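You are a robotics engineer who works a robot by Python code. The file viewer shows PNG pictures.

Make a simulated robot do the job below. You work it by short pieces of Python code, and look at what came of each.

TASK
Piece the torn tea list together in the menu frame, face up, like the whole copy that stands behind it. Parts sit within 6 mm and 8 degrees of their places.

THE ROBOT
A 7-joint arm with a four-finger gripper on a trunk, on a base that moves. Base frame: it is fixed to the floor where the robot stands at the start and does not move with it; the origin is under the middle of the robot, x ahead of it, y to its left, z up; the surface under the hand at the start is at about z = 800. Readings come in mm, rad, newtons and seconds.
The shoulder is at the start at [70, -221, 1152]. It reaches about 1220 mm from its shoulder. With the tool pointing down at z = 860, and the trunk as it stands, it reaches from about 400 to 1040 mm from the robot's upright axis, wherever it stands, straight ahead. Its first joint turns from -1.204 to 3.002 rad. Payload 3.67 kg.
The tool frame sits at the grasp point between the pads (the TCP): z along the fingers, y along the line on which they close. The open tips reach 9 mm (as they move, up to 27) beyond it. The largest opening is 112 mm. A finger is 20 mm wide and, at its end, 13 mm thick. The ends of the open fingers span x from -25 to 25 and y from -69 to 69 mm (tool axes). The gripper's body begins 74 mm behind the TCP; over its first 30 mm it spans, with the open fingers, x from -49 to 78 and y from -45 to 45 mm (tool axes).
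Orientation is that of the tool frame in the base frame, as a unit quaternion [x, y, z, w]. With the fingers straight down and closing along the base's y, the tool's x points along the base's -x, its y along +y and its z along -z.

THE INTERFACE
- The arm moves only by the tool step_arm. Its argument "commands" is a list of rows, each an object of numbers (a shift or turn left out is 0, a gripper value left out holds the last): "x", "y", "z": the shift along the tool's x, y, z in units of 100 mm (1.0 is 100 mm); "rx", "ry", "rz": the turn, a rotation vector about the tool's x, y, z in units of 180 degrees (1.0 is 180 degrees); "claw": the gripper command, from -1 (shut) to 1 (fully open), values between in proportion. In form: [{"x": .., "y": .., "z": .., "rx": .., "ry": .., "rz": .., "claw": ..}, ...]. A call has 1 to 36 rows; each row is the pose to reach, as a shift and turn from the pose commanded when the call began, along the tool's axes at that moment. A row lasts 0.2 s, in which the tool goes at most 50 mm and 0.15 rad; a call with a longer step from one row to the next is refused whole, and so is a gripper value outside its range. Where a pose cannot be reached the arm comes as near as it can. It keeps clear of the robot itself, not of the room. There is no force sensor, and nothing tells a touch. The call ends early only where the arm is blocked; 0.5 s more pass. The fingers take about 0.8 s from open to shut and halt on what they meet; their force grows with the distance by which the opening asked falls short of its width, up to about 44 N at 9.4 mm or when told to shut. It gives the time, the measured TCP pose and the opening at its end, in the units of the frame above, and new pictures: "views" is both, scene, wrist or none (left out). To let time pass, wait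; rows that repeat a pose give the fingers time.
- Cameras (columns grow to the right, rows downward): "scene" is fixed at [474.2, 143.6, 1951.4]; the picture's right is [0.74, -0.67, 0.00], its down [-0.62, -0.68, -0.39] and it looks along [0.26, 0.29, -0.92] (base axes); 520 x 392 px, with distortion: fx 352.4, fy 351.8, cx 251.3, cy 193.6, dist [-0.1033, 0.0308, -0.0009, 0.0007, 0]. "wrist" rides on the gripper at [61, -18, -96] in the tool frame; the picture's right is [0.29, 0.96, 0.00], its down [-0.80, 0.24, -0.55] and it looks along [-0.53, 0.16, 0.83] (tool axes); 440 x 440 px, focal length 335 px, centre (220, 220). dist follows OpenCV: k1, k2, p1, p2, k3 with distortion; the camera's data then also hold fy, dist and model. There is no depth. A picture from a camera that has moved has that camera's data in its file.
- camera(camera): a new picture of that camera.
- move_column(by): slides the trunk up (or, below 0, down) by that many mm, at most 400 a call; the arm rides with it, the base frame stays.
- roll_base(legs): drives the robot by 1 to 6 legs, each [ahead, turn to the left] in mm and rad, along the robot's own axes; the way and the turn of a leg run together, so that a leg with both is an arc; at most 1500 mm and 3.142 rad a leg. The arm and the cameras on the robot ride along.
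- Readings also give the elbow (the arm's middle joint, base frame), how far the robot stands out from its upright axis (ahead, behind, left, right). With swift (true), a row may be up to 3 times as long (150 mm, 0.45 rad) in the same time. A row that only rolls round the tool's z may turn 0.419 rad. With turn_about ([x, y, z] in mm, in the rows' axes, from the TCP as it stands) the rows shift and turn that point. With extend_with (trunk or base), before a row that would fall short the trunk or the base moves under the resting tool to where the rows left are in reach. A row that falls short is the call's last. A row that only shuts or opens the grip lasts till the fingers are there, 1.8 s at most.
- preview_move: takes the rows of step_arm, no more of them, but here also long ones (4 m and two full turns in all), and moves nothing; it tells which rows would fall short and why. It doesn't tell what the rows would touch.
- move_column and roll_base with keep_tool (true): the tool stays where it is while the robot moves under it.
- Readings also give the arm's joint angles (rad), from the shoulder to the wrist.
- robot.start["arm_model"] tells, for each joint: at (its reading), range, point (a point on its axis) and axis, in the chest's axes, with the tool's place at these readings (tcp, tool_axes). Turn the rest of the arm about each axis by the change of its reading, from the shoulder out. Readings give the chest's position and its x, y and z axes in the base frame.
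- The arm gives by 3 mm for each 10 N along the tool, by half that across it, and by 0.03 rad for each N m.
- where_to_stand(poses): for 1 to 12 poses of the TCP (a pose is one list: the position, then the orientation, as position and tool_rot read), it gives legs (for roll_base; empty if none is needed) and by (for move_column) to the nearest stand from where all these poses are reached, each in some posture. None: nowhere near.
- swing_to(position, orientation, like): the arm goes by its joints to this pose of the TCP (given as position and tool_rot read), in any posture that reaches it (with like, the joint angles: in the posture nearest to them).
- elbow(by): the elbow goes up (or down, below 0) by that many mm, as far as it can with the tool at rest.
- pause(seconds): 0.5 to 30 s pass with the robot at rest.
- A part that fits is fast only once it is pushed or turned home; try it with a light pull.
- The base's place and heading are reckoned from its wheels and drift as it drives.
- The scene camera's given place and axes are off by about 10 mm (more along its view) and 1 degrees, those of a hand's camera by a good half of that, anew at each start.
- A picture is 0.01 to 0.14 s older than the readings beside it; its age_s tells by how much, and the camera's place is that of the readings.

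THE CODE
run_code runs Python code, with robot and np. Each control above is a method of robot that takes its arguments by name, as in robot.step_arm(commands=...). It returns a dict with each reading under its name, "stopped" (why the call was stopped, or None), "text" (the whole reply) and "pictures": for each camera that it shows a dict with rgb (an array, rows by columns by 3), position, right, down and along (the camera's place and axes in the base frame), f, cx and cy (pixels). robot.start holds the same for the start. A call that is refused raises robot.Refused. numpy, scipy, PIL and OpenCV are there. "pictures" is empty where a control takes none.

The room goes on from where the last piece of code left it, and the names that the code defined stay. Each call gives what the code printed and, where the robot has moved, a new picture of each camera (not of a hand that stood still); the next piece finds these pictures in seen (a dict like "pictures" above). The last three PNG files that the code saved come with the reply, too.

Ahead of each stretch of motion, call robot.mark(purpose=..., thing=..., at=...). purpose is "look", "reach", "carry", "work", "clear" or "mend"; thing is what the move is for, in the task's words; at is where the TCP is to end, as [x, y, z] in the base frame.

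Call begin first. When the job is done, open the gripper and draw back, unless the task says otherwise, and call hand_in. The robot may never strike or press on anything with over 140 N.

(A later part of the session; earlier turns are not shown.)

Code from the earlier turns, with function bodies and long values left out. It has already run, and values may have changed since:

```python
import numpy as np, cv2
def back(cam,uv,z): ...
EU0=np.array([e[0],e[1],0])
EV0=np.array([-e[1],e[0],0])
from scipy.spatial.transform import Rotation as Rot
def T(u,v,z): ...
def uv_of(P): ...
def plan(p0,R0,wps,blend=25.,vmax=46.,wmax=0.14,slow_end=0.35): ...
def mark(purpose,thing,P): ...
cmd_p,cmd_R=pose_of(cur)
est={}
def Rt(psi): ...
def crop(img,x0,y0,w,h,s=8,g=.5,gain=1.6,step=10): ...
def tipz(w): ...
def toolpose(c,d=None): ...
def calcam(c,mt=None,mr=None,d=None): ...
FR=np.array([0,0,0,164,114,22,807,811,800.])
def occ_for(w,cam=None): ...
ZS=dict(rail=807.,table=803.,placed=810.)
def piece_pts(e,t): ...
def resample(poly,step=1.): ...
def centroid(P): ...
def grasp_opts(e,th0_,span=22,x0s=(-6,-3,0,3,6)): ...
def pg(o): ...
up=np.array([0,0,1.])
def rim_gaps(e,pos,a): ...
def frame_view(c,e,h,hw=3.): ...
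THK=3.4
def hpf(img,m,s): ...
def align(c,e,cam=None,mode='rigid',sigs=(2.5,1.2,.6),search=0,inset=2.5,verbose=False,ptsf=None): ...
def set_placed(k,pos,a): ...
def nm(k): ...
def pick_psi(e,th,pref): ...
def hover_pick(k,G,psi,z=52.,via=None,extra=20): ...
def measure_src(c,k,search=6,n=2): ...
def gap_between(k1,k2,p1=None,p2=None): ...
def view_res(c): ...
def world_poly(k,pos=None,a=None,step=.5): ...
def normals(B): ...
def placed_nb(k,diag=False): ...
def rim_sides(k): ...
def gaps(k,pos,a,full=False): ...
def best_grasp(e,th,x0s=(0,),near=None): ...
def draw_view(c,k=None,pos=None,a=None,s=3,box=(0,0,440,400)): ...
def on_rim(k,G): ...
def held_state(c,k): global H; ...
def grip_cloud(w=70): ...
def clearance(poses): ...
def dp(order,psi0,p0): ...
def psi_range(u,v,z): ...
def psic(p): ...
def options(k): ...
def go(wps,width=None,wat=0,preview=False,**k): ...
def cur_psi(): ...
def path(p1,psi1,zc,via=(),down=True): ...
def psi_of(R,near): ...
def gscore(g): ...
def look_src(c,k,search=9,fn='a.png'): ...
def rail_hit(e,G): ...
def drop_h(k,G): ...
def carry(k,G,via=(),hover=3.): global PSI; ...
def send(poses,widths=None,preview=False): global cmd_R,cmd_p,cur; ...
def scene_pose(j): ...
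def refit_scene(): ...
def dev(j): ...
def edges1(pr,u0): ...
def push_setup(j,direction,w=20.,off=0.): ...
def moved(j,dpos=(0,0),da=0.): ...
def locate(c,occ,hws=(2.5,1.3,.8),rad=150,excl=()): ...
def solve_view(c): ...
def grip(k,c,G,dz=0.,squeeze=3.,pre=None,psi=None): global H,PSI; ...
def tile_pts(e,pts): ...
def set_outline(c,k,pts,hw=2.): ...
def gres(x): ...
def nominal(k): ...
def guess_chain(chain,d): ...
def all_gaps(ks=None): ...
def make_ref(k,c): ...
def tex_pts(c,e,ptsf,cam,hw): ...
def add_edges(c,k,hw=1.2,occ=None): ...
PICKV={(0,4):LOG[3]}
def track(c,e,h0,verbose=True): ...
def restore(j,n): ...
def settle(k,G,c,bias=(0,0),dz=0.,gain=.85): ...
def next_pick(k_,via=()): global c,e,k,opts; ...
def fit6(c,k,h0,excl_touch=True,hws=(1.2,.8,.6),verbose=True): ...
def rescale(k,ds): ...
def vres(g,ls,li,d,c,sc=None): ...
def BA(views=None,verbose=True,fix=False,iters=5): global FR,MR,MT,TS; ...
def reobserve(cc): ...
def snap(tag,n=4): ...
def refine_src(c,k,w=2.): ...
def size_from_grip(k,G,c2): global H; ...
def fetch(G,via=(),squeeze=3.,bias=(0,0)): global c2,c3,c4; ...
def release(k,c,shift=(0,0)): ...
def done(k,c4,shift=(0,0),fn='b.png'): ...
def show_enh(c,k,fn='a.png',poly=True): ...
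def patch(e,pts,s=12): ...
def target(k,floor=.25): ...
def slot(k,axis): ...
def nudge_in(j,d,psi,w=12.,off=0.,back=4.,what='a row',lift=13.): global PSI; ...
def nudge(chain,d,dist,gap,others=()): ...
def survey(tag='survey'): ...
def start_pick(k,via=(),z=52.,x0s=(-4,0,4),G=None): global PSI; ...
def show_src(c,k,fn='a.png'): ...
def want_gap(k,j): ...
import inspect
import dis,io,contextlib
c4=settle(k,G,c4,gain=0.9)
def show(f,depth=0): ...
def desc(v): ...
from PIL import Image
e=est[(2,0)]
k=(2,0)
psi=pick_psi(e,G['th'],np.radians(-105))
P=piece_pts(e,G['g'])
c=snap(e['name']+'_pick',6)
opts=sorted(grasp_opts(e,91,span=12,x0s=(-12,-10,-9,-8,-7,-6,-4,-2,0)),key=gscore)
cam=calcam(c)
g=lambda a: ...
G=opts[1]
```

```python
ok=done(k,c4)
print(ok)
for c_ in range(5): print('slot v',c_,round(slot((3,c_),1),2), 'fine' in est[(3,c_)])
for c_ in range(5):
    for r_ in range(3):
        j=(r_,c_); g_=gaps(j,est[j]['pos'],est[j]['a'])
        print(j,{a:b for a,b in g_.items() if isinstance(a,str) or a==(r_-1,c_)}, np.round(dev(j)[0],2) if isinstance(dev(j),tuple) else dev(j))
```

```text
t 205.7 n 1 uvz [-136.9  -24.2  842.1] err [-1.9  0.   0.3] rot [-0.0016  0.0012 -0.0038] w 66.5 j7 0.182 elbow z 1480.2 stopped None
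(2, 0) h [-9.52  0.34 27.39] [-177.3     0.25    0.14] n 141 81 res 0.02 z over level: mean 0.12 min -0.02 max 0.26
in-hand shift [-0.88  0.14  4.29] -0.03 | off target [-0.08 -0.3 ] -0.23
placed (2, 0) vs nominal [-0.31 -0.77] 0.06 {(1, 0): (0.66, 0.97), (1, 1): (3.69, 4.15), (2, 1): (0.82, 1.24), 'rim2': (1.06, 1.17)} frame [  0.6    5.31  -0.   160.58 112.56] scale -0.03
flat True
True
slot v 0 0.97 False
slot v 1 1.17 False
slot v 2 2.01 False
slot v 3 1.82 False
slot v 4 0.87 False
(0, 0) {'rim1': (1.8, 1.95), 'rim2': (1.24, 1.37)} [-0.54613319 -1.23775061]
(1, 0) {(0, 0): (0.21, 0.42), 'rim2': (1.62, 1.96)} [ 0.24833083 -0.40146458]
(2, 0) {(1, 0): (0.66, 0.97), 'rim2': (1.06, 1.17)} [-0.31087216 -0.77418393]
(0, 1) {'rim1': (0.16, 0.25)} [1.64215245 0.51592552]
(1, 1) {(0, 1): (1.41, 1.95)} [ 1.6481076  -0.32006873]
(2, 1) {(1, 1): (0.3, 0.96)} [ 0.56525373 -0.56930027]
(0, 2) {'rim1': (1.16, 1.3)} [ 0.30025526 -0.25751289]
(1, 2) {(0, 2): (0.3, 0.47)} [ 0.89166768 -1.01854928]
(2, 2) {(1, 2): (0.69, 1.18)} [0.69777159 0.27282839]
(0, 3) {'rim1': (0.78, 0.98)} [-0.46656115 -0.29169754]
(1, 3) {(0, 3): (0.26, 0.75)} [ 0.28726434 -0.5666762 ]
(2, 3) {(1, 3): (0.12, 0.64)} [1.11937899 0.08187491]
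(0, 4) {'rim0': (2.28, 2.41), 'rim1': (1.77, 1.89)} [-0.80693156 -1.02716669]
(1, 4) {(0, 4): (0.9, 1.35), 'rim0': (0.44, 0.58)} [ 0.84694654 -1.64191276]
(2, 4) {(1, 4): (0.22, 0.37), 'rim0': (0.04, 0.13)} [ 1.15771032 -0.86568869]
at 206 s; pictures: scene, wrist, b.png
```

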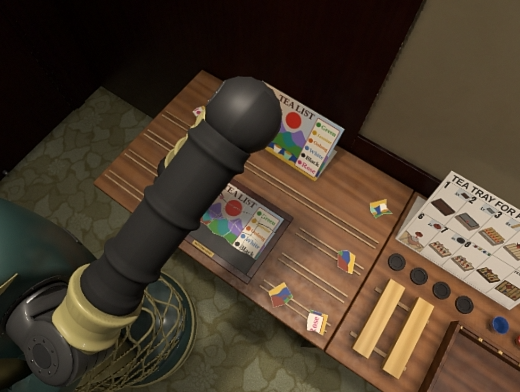

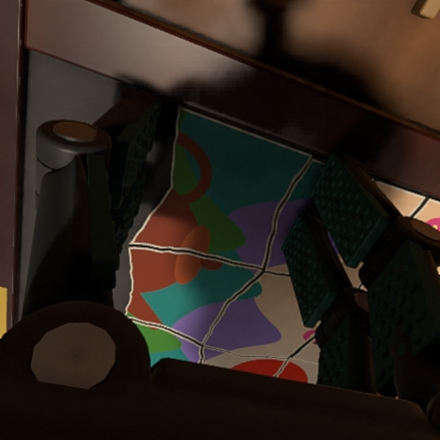

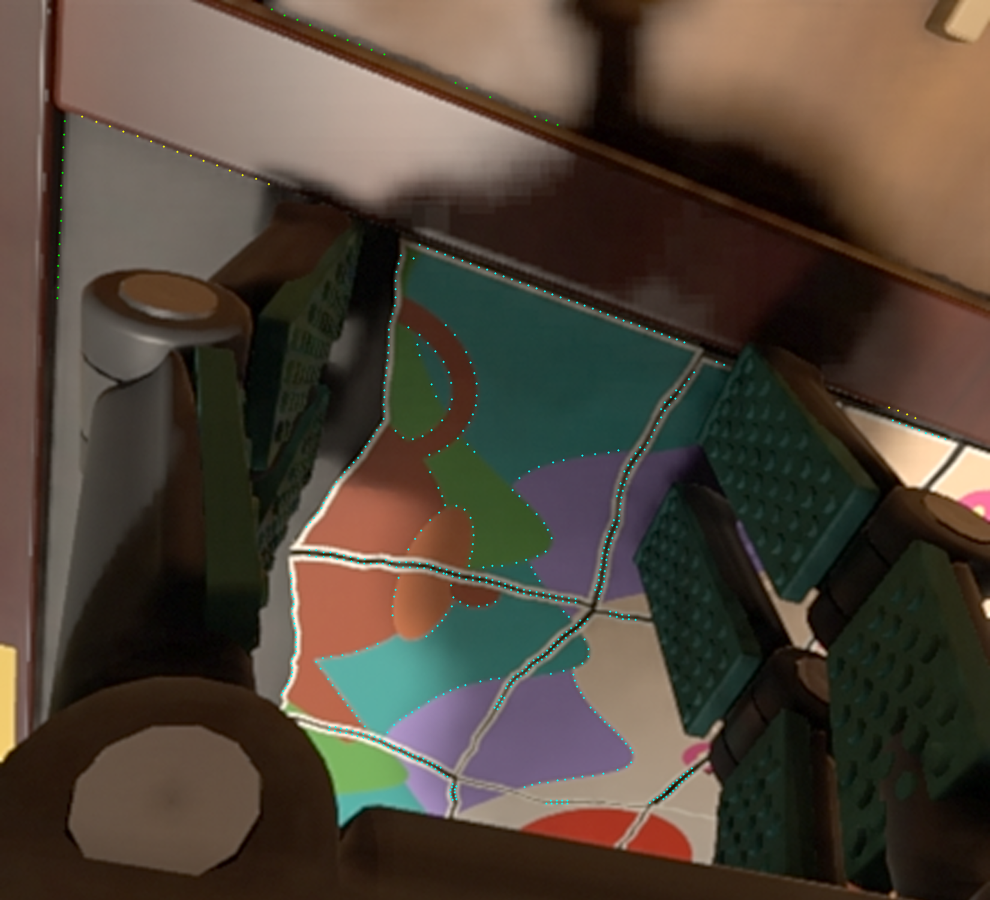

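```python
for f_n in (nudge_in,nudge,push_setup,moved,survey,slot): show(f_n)
vr=FR[1]-FR[4]
for c_ in range(5):
    j=(2,c_); ej=est[j]; Wp=world_poly(j,ej['pos'],ej['a']) if len(inspect.signature(world_poly).parameters)>=3 else world_poly(j)
    Wp=np.asarray(Wp)[:,:2]; low=Wp[Wp[:,1]<ej['pos'][1]-15]
    us=np.arange(-24,25,6)+centroid(Wp)[0]
    print(j,np.round(centroid(Wp),1),[round(float(low[np.abs(low[:,0]-u)<1.0][:,1].min()-vr),1) if (np.abs(low[:,0]-u)<1.0).any() else None for u in us])
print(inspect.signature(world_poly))
dis.dis(nudge_in)
```

```text
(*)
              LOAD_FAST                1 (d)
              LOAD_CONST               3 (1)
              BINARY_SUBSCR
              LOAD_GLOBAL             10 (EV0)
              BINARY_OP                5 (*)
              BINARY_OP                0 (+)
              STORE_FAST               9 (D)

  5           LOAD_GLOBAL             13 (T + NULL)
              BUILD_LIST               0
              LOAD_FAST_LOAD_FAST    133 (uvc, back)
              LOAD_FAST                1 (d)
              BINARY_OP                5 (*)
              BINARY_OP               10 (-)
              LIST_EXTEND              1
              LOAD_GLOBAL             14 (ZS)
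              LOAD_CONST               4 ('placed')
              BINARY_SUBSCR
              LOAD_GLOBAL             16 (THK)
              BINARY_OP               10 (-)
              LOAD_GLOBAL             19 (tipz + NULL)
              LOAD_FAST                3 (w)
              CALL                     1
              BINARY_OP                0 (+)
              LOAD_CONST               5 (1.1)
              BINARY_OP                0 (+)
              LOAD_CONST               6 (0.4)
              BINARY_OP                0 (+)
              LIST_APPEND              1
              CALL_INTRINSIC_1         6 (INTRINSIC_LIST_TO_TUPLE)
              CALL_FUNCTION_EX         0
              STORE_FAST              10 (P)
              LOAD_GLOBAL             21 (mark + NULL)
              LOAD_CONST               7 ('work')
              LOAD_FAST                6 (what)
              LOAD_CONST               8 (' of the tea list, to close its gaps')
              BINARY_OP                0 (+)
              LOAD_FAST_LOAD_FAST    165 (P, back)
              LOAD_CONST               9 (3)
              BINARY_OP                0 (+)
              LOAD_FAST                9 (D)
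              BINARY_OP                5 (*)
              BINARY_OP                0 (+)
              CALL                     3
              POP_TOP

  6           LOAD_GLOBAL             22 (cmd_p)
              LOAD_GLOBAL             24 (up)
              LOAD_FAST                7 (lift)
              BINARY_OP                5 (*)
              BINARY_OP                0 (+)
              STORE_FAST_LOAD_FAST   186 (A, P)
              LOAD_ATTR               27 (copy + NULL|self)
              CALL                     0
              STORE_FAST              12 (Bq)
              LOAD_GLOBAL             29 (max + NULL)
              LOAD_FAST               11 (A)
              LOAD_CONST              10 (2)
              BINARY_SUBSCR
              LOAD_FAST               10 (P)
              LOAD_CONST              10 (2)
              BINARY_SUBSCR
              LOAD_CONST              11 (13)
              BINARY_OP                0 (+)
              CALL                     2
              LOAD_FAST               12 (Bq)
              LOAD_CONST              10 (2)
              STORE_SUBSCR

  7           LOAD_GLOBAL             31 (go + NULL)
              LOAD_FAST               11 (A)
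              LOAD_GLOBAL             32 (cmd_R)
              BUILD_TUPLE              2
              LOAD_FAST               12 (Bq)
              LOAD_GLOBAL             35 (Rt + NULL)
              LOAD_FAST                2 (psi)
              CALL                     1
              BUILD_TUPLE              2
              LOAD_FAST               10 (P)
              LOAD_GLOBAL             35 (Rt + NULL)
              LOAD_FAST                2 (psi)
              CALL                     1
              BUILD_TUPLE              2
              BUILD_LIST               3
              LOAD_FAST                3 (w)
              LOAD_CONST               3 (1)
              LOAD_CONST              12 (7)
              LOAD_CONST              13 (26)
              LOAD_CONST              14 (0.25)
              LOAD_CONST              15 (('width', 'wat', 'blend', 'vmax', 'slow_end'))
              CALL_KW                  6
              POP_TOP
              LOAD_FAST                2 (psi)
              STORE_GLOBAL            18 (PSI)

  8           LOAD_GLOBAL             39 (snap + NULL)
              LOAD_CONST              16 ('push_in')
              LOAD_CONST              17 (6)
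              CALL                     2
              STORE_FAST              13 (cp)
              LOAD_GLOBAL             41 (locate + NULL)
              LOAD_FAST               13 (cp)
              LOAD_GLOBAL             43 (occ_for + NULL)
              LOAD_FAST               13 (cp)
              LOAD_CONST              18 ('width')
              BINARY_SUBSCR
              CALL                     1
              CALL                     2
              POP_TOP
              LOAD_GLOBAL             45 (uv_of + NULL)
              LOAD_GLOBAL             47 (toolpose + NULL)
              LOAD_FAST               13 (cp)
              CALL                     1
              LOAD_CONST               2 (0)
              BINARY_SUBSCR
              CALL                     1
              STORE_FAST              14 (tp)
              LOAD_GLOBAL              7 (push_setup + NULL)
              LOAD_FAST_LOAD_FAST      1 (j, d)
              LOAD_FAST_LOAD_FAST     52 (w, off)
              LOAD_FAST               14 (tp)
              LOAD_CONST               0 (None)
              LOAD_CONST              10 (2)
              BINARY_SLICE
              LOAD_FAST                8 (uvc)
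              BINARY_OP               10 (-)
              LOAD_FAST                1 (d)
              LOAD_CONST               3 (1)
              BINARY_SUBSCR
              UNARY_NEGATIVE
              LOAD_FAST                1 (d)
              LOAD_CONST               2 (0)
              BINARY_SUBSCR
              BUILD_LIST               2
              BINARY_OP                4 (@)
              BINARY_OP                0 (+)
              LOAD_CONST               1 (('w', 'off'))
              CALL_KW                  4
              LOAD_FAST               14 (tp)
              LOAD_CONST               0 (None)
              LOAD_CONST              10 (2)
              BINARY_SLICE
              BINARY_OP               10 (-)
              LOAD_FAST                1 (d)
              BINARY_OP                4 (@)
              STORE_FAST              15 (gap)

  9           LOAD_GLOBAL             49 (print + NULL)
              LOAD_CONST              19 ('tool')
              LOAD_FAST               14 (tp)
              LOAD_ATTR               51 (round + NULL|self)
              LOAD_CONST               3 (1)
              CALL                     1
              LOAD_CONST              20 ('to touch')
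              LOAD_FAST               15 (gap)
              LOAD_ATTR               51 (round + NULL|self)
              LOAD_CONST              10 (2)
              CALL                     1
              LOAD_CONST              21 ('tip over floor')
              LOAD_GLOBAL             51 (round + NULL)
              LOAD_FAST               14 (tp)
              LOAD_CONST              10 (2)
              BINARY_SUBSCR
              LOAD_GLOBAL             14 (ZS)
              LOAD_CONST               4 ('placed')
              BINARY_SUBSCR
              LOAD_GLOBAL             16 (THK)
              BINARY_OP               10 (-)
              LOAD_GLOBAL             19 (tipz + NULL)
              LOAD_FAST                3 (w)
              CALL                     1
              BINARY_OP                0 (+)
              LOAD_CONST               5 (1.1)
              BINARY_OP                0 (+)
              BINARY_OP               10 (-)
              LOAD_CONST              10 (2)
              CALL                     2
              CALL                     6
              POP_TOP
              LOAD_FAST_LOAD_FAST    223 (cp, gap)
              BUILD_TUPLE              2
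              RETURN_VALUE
at 206 s; pictures: none, as the robot has not moved
```

```python
vr=FR[1]-FR[4]
for c_ in range(5):
    j=(2,c_); ej=est[j]
    Wp=np.array([uv_of(p)[:2] for p in piece_pts(ej,resample(ej['poly'],0.5))]); cc=centroid(Wp); low=Wp[Wp[:,1]<cc[1]-15]
    us=np.arange(-30,31,6)+cc[0]
    print(j,np.round(cc,1),[round(float(low[np.abs(low[:,0]-u)<1.0][:,1].min()-vr),1) if (np.abs(low[:,0]-u)<1.0).any() else None for u in us])
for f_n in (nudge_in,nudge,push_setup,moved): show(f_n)
print(THK, ZS, [ (w,round(tipz(w),2)) for w in (0,4,8,12,20,40,60)])
for c_ in range(5):
    for w in (6,12): print(c_,w,np.round(push_setup((2,c_),np.array([0,1.]),w=w,off=0),1), 'tail room', np.round(push_setup((2,c_),np.array([0,1.]),w=w,off=0)[1]-25-vr,1))
```

```text
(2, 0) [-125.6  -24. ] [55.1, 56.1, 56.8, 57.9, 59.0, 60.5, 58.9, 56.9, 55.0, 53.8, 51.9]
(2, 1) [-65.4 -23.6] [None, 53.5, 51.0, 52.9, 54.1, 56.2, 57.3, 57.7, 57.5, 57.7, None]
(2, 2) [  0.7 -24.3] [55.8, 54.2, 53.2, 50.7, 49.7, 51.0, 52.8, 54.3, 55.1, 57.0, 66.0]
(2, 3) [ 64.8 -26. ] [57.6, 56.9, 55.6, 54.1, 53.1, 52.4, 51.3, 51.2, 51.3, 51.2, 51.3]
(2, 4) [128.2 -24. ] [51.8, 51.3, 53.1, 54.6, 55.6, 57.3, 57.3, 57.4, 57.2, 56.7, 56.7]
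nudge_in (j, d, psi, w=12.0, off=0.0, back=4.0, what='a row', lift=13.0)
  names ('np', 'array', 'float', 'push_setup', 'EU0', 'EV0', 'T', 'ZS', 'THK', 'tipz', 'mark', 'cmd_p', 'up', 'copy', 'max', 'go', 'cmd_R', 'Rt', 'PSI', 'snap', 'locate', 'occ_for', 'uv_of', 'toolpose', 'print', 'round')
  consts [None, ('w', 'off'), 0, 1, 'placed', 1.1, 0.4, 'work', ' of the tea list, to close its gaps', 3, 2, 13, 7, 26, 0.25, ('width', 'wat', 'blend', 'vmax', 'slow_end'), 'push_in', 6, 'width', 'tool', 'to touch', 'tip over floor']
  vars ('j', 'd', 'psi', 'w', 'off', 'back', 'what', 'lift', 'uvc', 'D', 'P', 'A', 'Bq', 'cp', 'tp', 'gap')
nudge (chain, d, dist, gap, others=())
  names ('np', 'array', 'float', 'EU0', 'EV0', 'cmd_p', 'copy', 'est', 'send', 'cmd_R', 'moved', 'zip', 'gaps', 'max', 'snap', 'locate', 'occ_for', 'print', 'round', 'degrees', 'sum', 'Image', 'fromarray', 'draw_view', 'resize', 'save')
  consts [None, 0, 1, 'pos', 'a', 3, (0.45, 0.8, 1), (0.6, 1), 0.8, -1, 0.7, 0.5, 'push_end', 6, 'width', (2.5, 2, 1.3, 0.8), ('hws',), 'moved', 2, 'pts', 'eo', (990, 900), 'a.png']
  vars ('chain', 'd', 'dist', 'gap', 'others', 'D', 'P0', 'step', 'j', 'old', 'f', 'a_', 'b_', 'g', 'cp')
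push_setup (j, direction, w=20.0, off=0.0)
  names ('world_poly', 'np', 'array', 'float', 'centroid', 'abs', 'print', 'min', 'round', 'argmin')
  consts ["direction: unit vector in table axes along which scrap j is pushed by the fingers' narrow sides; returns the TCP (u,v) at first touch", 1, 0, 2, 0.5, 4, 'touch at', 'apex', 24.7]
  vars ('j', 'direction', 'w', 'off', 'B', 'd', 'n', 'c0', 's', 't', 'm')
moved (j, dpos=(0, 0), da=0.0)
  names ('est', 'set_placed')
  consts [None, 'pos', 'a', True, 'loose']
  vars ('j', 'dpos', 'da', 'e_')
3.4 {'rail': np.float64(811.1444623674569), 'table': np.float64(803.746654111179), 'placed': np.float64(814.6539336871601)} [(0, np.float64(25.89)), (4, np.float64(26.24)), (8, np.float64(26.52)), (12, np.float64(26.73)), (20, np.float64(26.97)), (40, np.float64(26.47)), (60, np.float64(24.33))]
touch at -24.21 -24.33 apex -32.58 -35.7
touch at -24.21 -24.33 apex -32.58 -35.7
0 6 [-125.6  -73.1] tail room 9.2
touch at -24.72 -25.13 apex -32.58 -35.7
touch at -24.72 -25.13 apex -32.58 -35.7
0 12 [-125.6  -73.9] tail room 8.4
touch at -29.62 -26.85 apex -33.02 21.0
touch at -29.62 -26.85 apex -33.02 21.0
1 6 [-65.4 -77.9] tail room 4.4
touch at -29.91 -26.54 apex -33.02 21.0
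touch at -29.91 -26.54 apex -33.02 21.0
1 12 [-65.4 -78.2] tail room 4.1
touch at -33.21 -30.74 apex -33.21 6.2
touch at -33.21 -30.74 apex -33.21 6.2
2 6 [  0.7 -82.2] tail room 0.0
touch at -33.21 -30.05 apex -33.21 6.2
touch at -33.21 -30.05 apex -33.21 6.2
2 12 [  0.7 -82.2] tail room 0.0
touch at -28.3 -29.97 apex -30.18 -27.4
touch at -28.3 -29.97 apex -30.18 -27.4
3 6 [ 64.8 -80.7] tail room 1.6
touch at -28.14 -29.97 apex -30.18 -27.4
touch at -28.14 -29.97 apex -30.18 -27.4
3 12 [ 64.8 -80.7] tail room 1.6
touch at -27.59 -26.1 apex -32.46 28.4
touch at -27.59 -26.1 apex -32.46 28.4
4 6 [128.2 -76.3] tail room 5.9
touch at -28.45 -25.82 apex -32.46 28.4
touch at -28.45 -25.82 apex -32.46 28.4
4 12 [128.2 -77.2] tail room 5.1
at 206 s; pictures: none, as the robot has not moved
```

```python
WN=4.0; TILT=np.radians(8)
RN=Rot.from_rotvec(-TILT*EU0).as_matrix()@Rt(0.)
sx=np.sign(Rt(0.)[:,0]@EV0); LEAD=np.array([sx*24.7,0,tipz(WN)+1.1])
ZF=ZS['placed']-THK
def lead_tcp(u,v,h): return T(u,v,ZF+h)-RN@LEAD
def lead_of(cv):
    p,R=toolpose(cv); q=uv_of(p+R@LEAD); return np.array([q[0],q[1],q[2]-ZF])
def edge_v(j,u,half):
    ej=est[j]; Wp=np.array([uv_of(p)[:2] for p in piece_pts(ej,resample(ej['poly'],0.5))]); cc=centroid(Wp)
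    low=Wp[(Wp[:,1]<cc[1]-15)&(np.abs(Wp[:,0]-u)<=half)]; i=np.argmin(low[:,1]); return low[i,1],low[i,0]-cc[0]
def cen_u(j):
    ej=est[j]; return centroid(np.array([uv_of(p)[:2] for p in piece_pts(ej,resample(ej['poly'],0.5))]))[0]
OFF={0:0,1:6,2:3,3:-4,4:4}
for c_ in range(5):
    u=cen_u((2,c_))+OFF[c_]; print(c_,round(u,1),[np.round(edge_v((2,c_),u,h_),1) for h_ in (6,10,15)])
print(sx, 'rear tip over floor',np.round(uv_of(lead_tcp(0,-60,0.5)+RN@np.array([-sx*25,0,LEAD[2]]))-[0,0,ZF],1))
u0=cen_u((2,0)); v0=edge_v((2,0),u0,15)[0]-4.0
P=lead_tcp(u0,v0,0.7)
mark('work','the placed rows of the tea list, to close their gaps',lead_tcp(cen_u((2,4))+4,edge_v((2,4),cen_u((2,4))+4,10)[0]+2.5,0.7))
A=cmd_p+up*14; Bq=P+up*16
go([(A,cmd_R),(Bq,RN),(P,RN)],width=WN,wat=1,blend=7,vmax=26,slow_end=0.25); PSI=0.
cp=snap('push_in',6); locate(cp,occ_for(cp['width']))
ld=lead_of(cp); print('lead',np.round(ld,2),'asked',np.round([u0,v0,0.7],2))
Image.fromarray(draw_view(cp)).resize((990,900)).save('a.png') if isinstance(draw_view(cp),np.ndarray) else draw_view(cp).resize((990,900)).save('a.png')
```

```text
0 -125.6 [array([-48.1,   5.9]), array([-49.2,   9.7]), array([-51.1,  14.8])]
1 -59.4 [array([-50.9,   0.2]), array([-52.4,  -4. ]), array([-53.3,  -8.8])]
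2 3.7 [array([-56.8,  -2.8]), array([-57.5,  -6.2]), array([-57.5,  -6.2])]
3 60.8 [array([-55. ,   1.9]), array([-55.9,   5.8]), array([-56. ,   6.8])]
4 132.2 [array([-50.1,   2.7]), array([-51.3,  -5.9]), array([-52.6, -10.7])]
-1.0 rear tip over floor [  -0.  -109.2    7.4]
t 209.0 n 15 uvz [-126.3  -77.6  843.7] err [-0.8 -1.8  1.2] rot [-0.0005  0.0014  0.0022] w 3.1 j7 -1.499 elbow z 1465.9 stopped None
lead [-125.88  -55.13    1.54] asked [-125.58  -55.07    0.7 ]
at 209 s; pictures: scene, wrist, a.png
```

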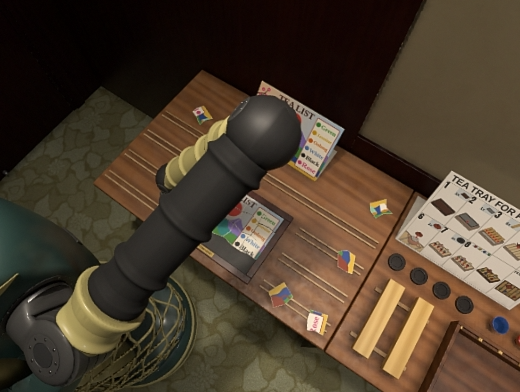

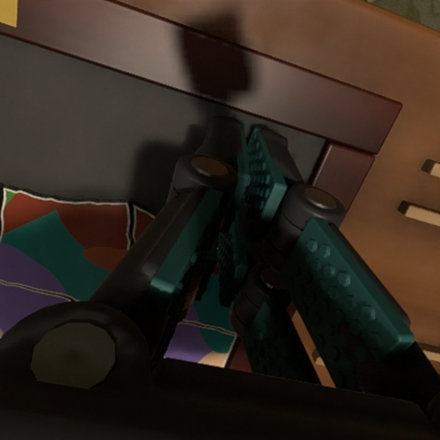

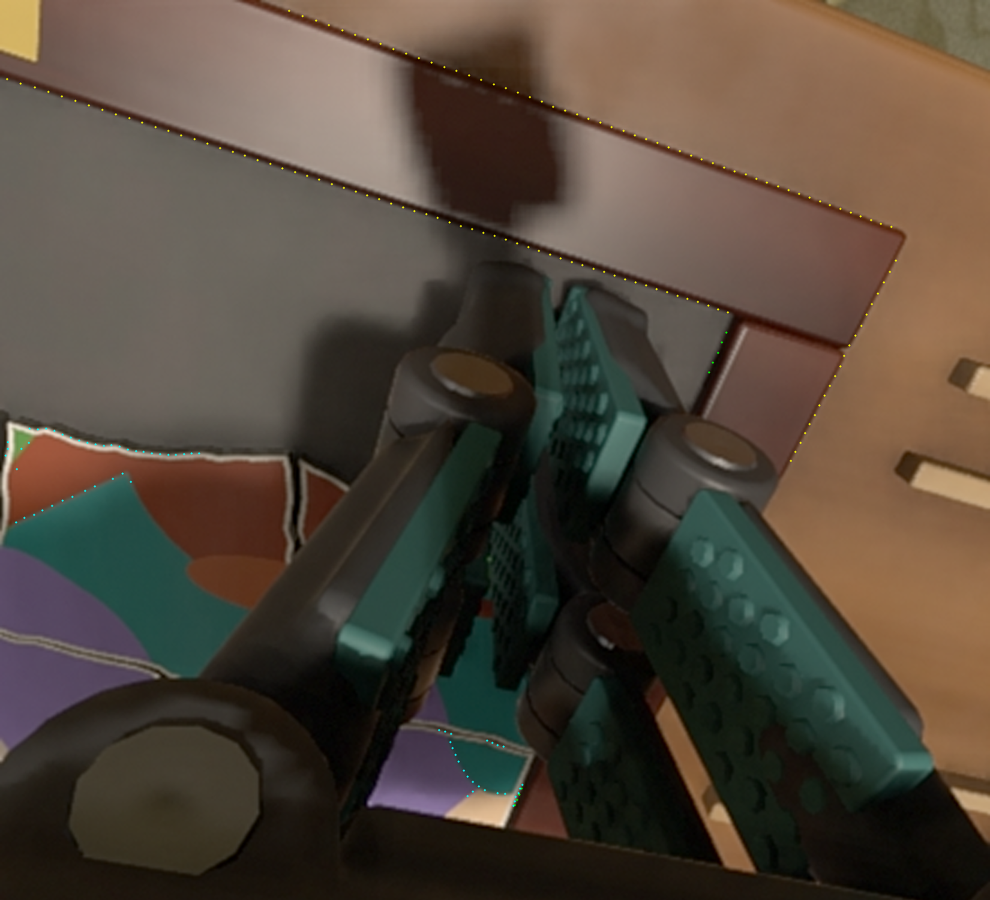

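```python
def chain_guess(col,dv):
    chain=[(2,col),(1,col),(0,col)]
    for i,j in enumerate(chain):
        if dv<=0.05: break
        nxt=chain[i+1] if i<2 else 'rim1'
        g_=gaps(j,est[j]['pos'],est[j]['a'])[nxt][1]
        moved(j,np.array([0,dv])); dv=dv-(g_+0.5)
def after_push(col,dv,tag='push_end'):
    global cp
    old={j:(est[j]['pos'].copy(),est[j]['a']) for j in est if est[j].get('cls')=='placed'}
    chain_guess(col,dv)
    cp=snap(tag,6); locate(cp,occ_for(cp['width']),hws=(2.5,2,1.3,0.8))
    for j in old:
        if est[j].get('loose'):
            n=sum(len(o['q']) if 'q' in o else 0 for o in cp.get('eo',[]) if o['k']==j)
            print(j,'moved',np.round(est[j]['pos']-old[j][0],2),round(np.degrees(est[j]['a']-old[j][1]),2),'pts',n)
    ld=lead_of(cp); print('lead',np.round(ld,2))
    im=draw_view(cp); im=Image.fromarray(im) if isinstance(im,np.ndarray) else im
    im.resize((990,900)).save('a.png'); return ld
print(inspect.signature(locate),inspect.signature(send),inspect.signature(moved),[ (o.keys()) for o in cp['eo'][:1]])
P0=cmd_p.copy(); dv=-47.0-ld[1]
send([(P0+EV0*dv*0.45-up*0.6,RN),(P0+EV0*dv*0.8-up*0.6,RN),(P0+EV0*dv-up*0.6,RN)],[WN]*3) if False else None
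dis.dis(nudge)
```

```text
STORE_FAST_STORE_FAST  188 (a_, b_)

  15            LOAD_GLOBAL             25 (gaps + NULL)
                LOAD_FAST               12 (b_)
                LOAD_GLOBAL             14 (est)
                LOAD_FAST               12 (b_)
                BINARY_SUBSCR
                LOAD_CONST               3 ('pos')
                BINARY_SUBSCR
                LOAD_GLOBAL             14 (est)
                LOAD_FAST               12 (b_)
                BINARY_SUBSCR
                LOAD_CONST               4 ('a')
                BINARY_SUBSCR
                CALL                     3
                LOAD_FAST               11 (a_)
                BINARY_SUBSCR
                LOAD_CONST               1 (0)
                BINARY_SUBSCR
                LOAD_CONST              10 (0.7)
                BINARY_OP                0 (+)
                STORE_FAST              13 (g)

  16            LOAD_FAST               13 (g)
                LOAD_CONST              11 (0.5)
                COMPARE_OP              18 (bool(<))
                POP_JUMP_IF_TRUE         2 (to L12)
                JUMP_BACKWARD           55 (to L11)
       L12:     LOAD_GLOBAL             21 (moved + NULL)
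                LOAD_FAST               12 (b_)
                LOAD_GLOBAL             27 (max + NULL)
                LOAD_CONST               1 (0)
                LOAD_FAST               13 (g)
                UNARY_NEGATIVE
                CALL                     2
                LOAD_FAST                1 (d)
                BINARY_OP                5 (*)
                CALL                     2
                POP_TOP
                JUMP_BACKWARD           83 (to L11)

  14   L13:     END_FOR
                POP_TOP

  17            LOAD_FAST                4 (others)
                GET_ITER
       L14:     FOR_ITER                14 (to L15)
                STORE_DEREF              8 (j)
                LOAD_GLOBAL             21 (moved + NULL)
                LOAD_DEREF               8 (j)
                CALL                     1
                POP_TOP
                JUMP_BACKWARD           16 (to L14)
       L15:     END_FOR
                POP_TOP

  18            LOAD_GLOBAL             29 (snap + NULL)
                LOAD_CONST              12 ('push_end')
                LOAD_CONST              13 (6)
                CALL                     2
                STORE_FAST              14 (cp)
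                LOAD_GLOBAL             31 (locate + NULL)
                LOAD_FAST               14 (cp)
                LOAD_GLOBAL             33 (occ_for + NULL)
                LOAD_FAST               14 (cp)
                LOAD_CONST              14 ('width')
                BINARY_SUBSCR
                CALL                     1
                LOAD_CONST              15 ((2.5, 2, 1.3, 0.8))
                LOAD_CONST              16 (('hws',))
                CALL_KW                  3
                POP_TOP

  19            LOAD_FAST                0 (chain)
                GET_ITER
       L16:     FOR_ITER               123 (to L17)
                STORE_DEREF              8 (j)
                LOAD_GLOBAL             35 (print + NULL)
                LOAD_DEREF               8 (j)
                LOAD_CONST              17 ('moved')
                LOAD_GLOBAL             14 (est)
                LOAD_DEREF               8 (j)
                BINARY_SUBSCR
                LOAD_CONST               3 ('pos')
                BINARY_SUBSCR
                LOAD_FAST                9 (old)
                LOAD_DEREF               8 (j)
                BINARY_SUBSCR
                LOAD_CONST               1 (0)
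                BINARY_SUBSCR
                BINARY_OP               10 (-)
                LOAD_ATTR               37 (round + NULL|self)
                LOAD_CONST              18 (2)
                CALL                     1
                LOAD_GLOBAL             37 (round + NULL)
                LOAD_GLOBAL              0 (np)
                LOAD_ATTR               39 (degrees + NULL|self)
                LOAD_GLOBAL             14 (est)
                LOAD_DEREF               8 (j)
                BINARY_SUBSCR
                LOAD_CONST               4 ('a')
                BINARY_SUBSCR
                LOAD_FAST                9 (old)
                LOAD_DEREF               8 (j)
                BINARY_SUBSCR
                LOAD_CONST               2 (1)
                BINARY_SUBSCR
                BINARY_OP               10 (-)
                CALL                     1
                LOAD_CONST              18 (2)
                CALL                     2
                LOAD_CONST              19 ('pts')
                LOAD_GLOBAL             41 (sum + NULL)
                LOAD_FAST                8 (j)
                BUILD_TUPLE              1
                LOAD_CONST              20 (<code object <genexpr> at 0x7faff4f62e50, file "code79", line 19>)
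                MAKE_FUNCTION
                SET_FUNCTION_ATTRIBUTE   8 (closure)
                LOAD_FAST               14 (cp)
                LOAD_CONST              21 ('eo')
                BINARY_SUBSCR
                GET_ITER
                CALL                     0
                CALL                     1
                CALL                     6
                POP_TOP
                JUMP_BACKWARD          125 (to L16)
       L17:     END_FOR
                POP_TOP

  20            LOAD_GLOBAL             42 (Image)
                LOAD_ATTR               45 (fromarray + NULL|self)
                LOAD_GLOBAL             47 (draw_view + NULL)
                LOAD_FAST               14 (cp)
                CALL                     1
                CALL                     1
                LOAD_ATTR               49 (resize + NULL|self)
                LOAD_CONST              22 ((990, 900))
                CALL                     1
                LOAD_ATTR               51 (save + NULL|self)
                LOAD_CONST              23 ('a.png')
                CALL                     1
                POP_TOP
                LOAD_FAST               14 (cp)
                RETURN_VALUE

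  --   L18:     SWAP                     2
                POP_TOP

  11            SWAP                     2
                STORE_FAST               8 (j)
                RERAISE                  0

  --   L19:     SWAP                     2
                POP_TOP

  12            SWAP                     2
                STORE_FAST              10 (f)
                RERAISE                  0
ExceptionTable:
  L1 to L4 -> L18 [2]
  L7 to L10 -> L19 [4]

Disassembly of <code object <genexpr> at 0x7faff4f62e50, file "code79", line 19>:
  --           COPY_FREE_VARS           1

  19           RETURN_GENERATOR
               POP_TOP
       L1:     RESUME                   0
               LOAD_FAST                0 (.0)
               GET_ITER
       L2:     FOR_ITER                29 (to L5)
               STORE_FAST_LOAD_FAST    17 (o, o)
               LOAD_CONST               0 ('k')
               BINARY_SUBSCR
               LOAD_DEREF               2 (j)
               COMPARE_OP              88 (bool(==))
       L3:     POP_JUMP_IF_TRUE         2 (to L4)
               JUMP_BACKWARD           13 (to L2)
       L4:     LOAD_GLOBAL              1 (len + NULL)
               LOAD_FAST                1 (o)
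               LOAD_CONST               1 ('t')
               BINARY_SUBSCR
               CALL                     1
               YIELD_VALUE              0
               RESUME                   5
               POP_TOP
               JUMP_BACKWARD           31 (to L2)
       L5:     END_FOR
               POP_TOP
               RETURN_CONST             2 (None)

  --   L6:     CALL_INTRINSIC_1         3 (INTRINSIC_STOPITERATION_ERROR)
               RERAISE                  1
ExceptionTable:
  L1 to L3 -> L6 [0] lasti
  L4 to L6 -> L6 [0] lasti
at 209 s; pictures: none, as the robot has not moved
```

```python
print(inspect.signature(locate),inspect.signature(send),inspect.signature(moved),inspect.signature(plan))
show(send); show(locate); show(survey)
def after_push(col,dv,tag='push_end'):
    global cp
    old={j:(est[j]['pos'].copy(),est[j]['a']) for j in est if est[j].get('cls')=='placed'}
    chain_guess(col,dv)
    cp=snap(tag,6); locate(cp,occ_for(cp['width']),hws=(2.5,2,1.3,0.8))
    for j in old:
        n=sum(len(o['t']) for o in cp.get('eo',[]) if o['k']==j)
        if est[j].get('loose') and n:
            print(j,'moved',np.round(est[j]['pos']-old[j][0],2),round(np.degrees(est[j]['a']-old[j][1]),2),'pts',n)
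    ld=lead_of(cp); print('lead',np.round(ld,2))
    Image.fromarray(draw_view(cp)).resize((990,900)).save('a.png'); return ld
```

```text
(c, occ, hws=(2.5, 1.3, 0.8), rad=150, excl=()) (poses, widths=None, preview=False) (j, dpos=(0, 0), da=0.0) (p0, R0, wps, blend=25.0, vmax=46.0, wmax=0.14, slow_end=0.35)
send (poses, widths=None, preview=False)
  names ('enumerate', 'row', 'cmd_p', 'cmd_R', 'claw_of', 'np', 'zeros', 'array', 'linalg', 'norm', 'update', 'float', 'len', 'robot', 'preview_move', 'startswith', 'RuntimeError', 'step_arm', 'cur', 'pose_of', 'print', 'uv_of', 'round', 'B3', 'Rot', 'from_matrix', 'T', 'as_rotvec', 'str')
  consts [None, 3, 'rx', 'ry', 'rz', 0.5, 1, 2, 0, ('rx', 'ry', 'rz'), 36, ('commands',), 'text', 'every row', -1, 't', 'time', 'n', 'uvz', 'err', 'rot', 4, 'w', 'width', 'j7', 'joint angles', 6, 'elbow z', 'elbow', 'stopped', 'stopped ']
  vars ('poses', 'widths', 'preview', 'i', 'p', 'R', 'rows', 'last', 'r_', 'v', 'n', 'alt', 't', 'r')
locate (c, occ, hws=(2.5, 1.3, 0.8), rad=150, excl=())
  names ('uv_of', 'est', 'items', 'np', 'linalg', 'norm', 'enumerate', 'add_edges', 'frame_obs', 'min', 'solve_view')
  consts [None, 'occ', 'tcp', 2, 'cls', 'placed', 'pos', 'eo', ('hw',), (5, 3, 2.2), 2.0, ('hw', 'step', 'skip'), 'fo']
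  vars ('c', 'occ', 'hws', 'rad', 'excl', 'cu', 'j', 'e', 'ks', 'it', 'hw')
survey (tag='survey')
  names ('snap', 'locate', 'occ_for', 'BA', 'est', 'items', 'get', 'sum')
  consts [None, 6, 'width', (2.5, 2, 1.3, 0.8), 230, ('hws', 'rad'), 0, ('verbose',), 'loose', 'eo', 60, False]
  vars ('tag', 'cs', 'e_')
at 209 s; pictures: none, as the robot has not moved
```

```python
P0=cmd_p.copy(); dv=-47.0-ld[1]
send([(P0+EV0*dv*f_-up*0.6,RN) for f_ in (0.45,0.8,1.0)])
ld=after_push(0,2.2)
```

```text
t 209.9 n 3 uvz [-126.3  -67.7  843. ] err [-0.7 -0.1  1.1] rot [-0.0004 -0.0006  0.0003] w 3.1 j7 -1.531 elbow z 1462.8 stopped None
(1, 0) moved [-0.25  1.71] 0.84 pts 16
lead [-125.01  -46.55   -0.05]
at 210 s; pictures: scene, wrist, a.png
```

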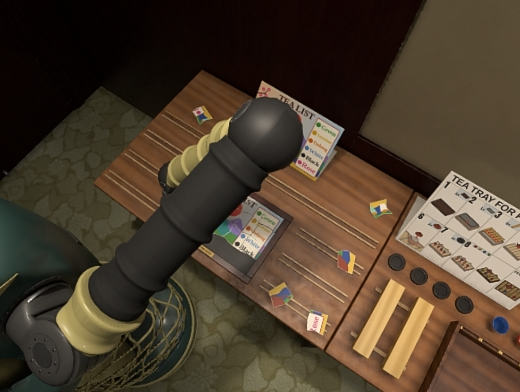

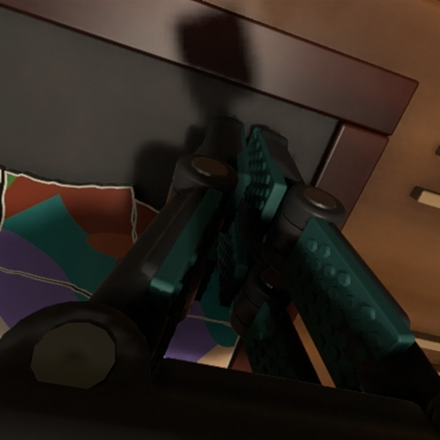

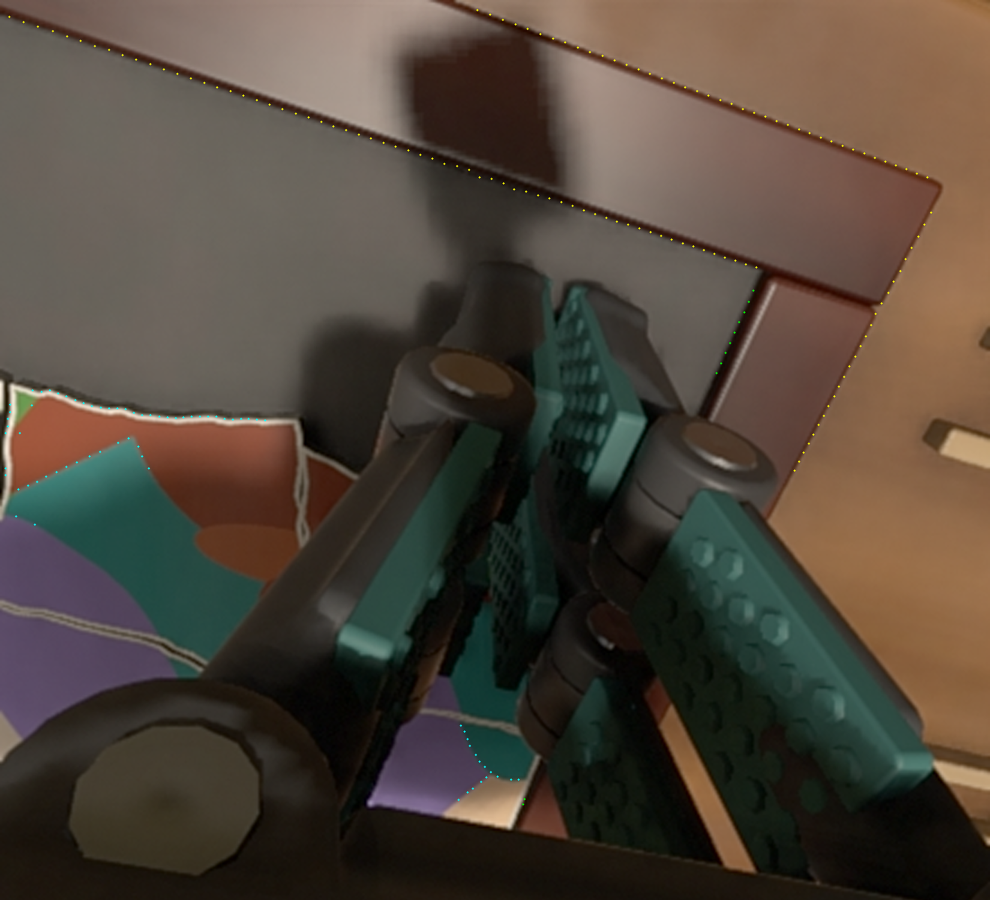

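```python
def poke(col,dist,ev=0.4,h=0.6):
    global ld
    j=(2,col); u=cen_u(j)+OFF[col]; vc,at=edge_v(j,u,13)
    q=uv_of(cmd_p+RN@LEAD); vcor=min(-63.5,vc-6)
    print('contact',round(vc,2),'at',round(at,1))
    pts=[(q[0]+4,(q[1]+vcor)/2-3,h+0.7),(q[0]+22,vcor,h+1.0),(u-14,vcor,h+1.0),(u-1,vcor+2,h+0.3),(u,vc-1.5,h),(u,vc+dist-ev,h)]
    send([(lead_tcp(*p),RN) for p in pts])
    ld=after_push(col,dist)
    print('pushed about',round(ld[1]-vc,2))
poke(1,2.3)
```

```text
contact -53.17 at -6.8
t 211.4 n 6 uvz [-58.6 -70.7 844. ] err [0.7 1.3 1.6] rot [ 0.0016 -0.0004  0.0001] w 3.1 j7 -1.611 elbow z 1471.2 stopped None
(1, 1) moved [-0.39 -0.87] -0.34 pts 26
(2, 1) moved [0.78 2.15] -0.24 pts 14
lead [-59.82 -51.37   2.18]
pushed about 1.8
at 211 s; pictures: scene, wrist, a.png
```

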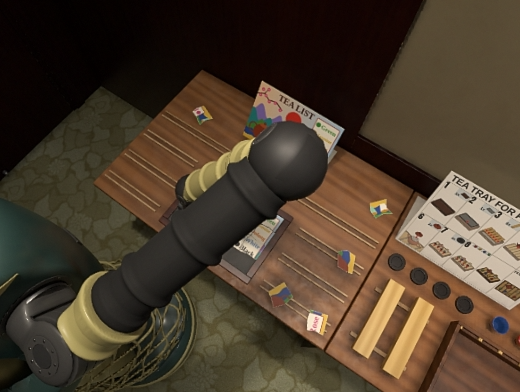

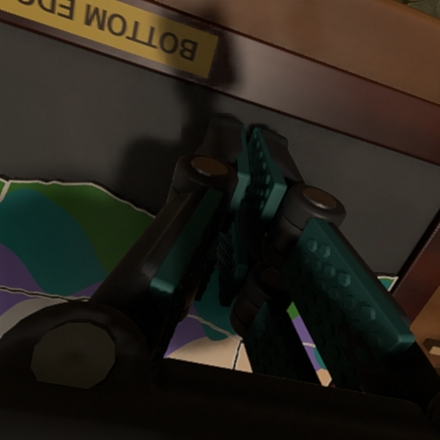

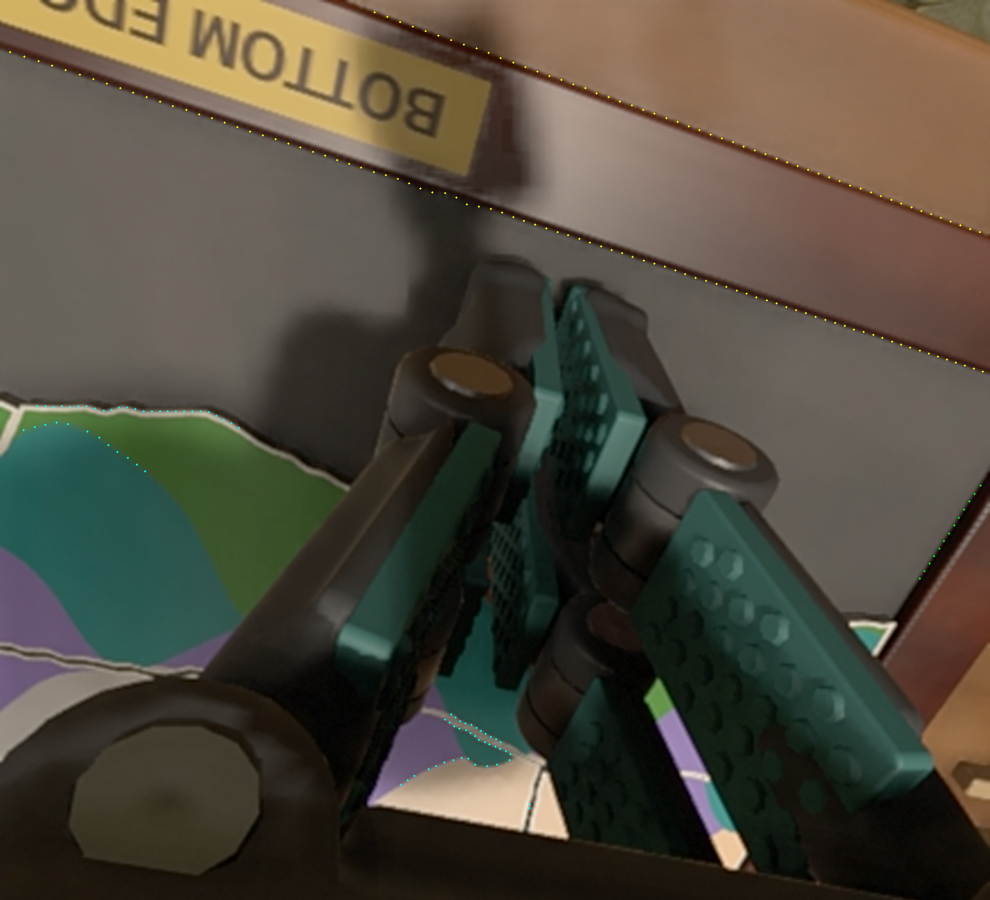

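```python
poke(2,1.6,ev=0.0,h=-0.1)
```

```text
contact -57.54 at -6.2
t 213.5 n 6 uvz [  2.9 -76.2 840.7] err [-0.7  0.4 -1. ] rot [-0.0004 -0.0006  0.0003] w 3.1 j7 -1.707 elbow z 1476.5 stopped None
lead [  2.86 -54.93  -0.66]
pushed about 2.61
at 214 s; pictures: scene, wrist, a.png
```

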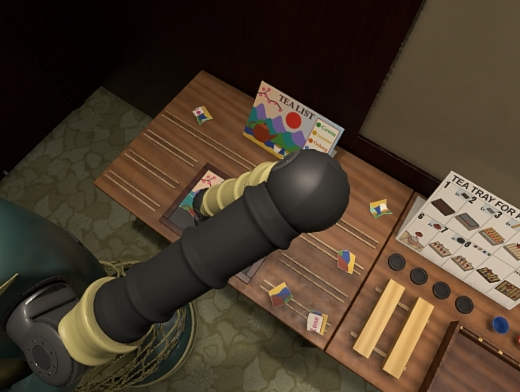

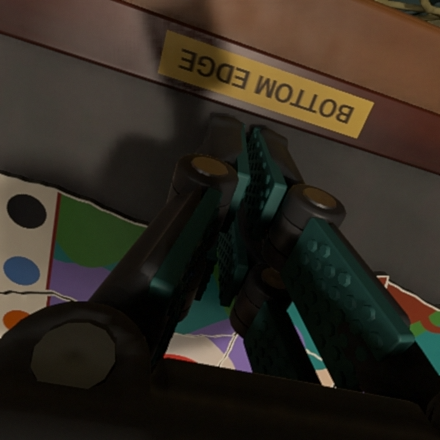

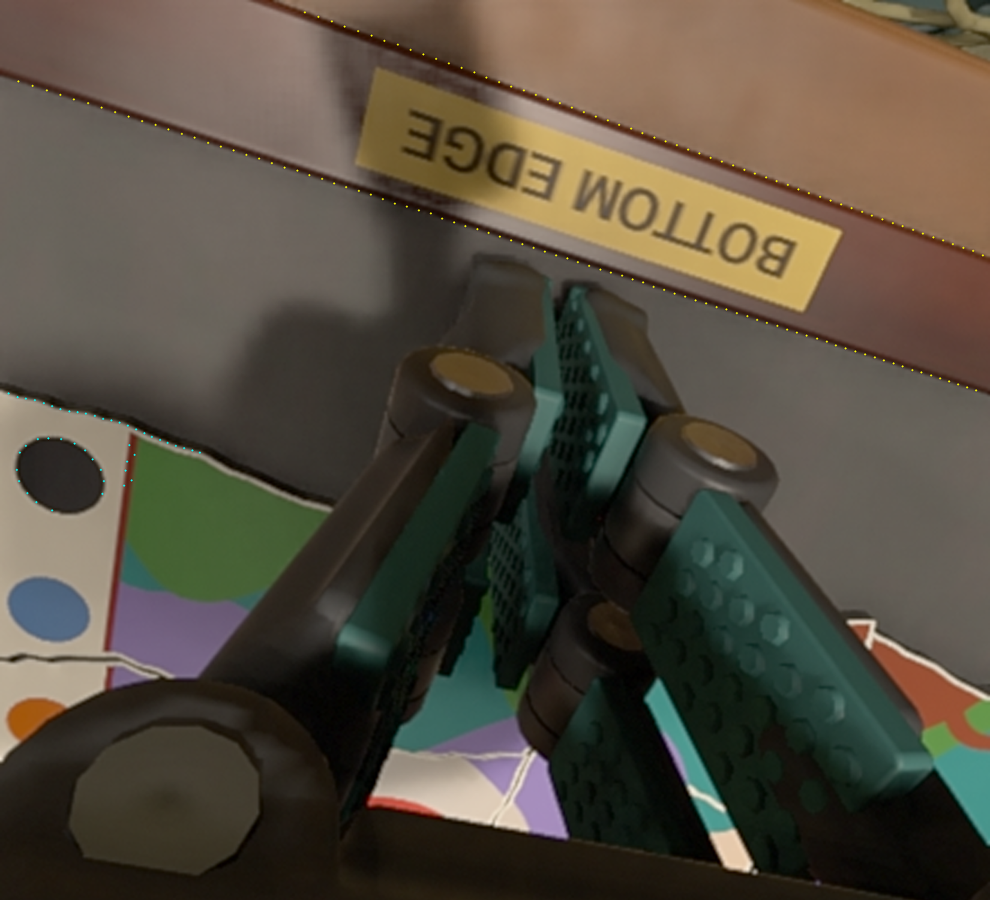

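```python
poke(3,1.8,ev=0.4,h=0.4)
```

```text
contact -56.0 at 6.8
t 215.6 n 6 uvz [ 59.5 -74.5 841.8] err [-1.3  0.8 -0.4] rot [-0.0004 -0.0006  0.0003] w 3.1 j7 -1.848 elbow z 1488.1 stopped None
lead [ 59.55 -53.98  -0.29]
pushed about 2.02
at 216 s; pictures: scene, wrist, a.png
```

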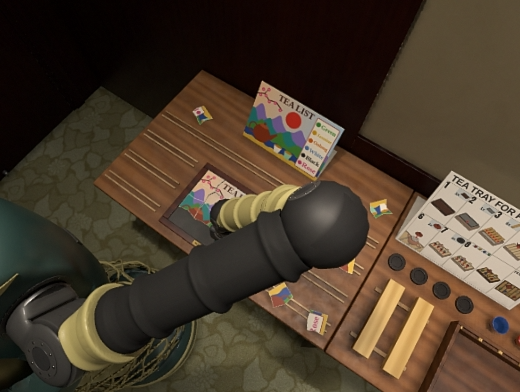

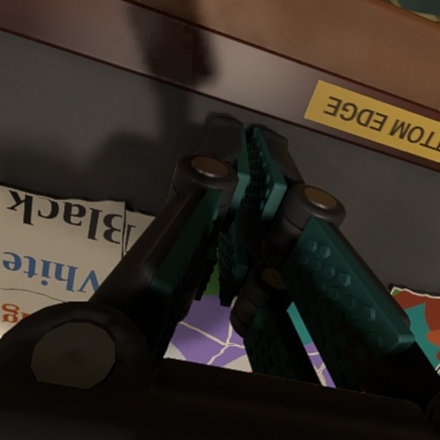

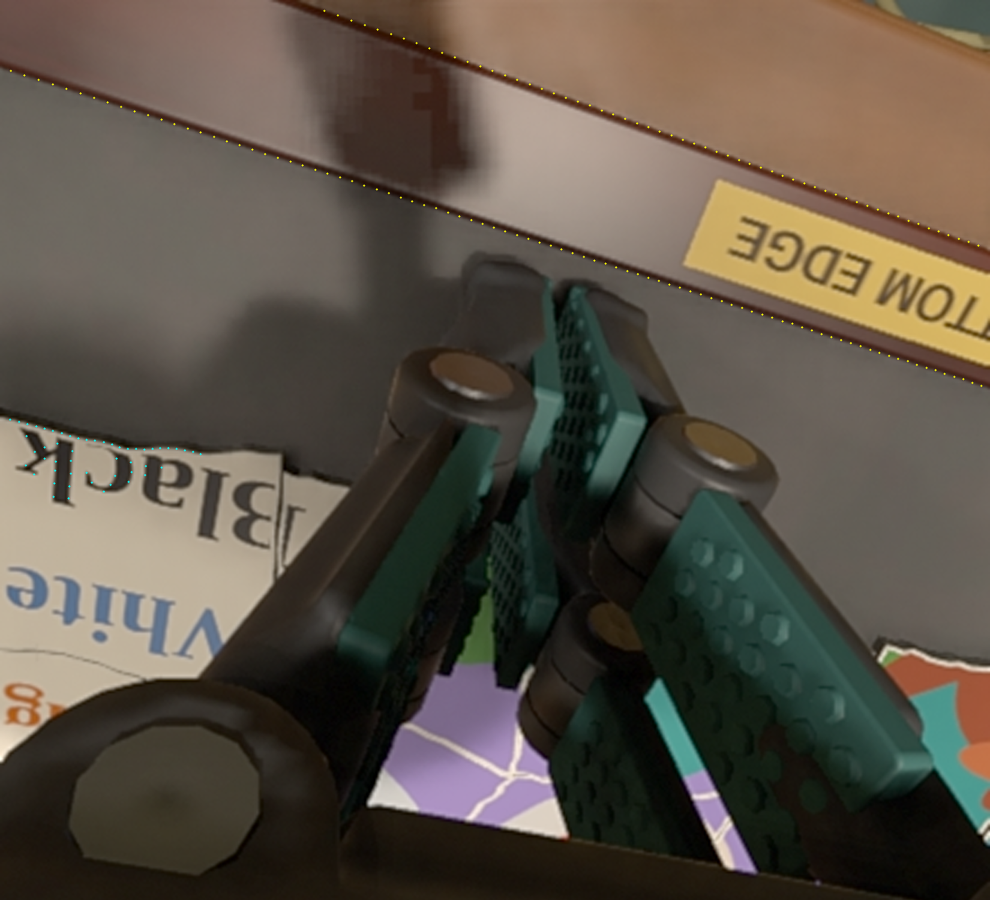

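```python
poke(4,2.8,ev=0.3,h=0.5)
```

```text
contact -52.19 at -8.8
t 217.3 n 6 uvz [130.8 -70.4 843.8] err [-1.4 -0.1  1.5] rot [-0.0004 -0.0006  0.0003] w 3.1 j7 -2.068 elbow z 1488.3 stopped None
(1, 4) moved [0.2  0.99] -0.24 pts 44
lead [131.66 -50.1    1.3 ]
pushed about 2.09
at 217 s; pictures: scene, wrist, a.png
```

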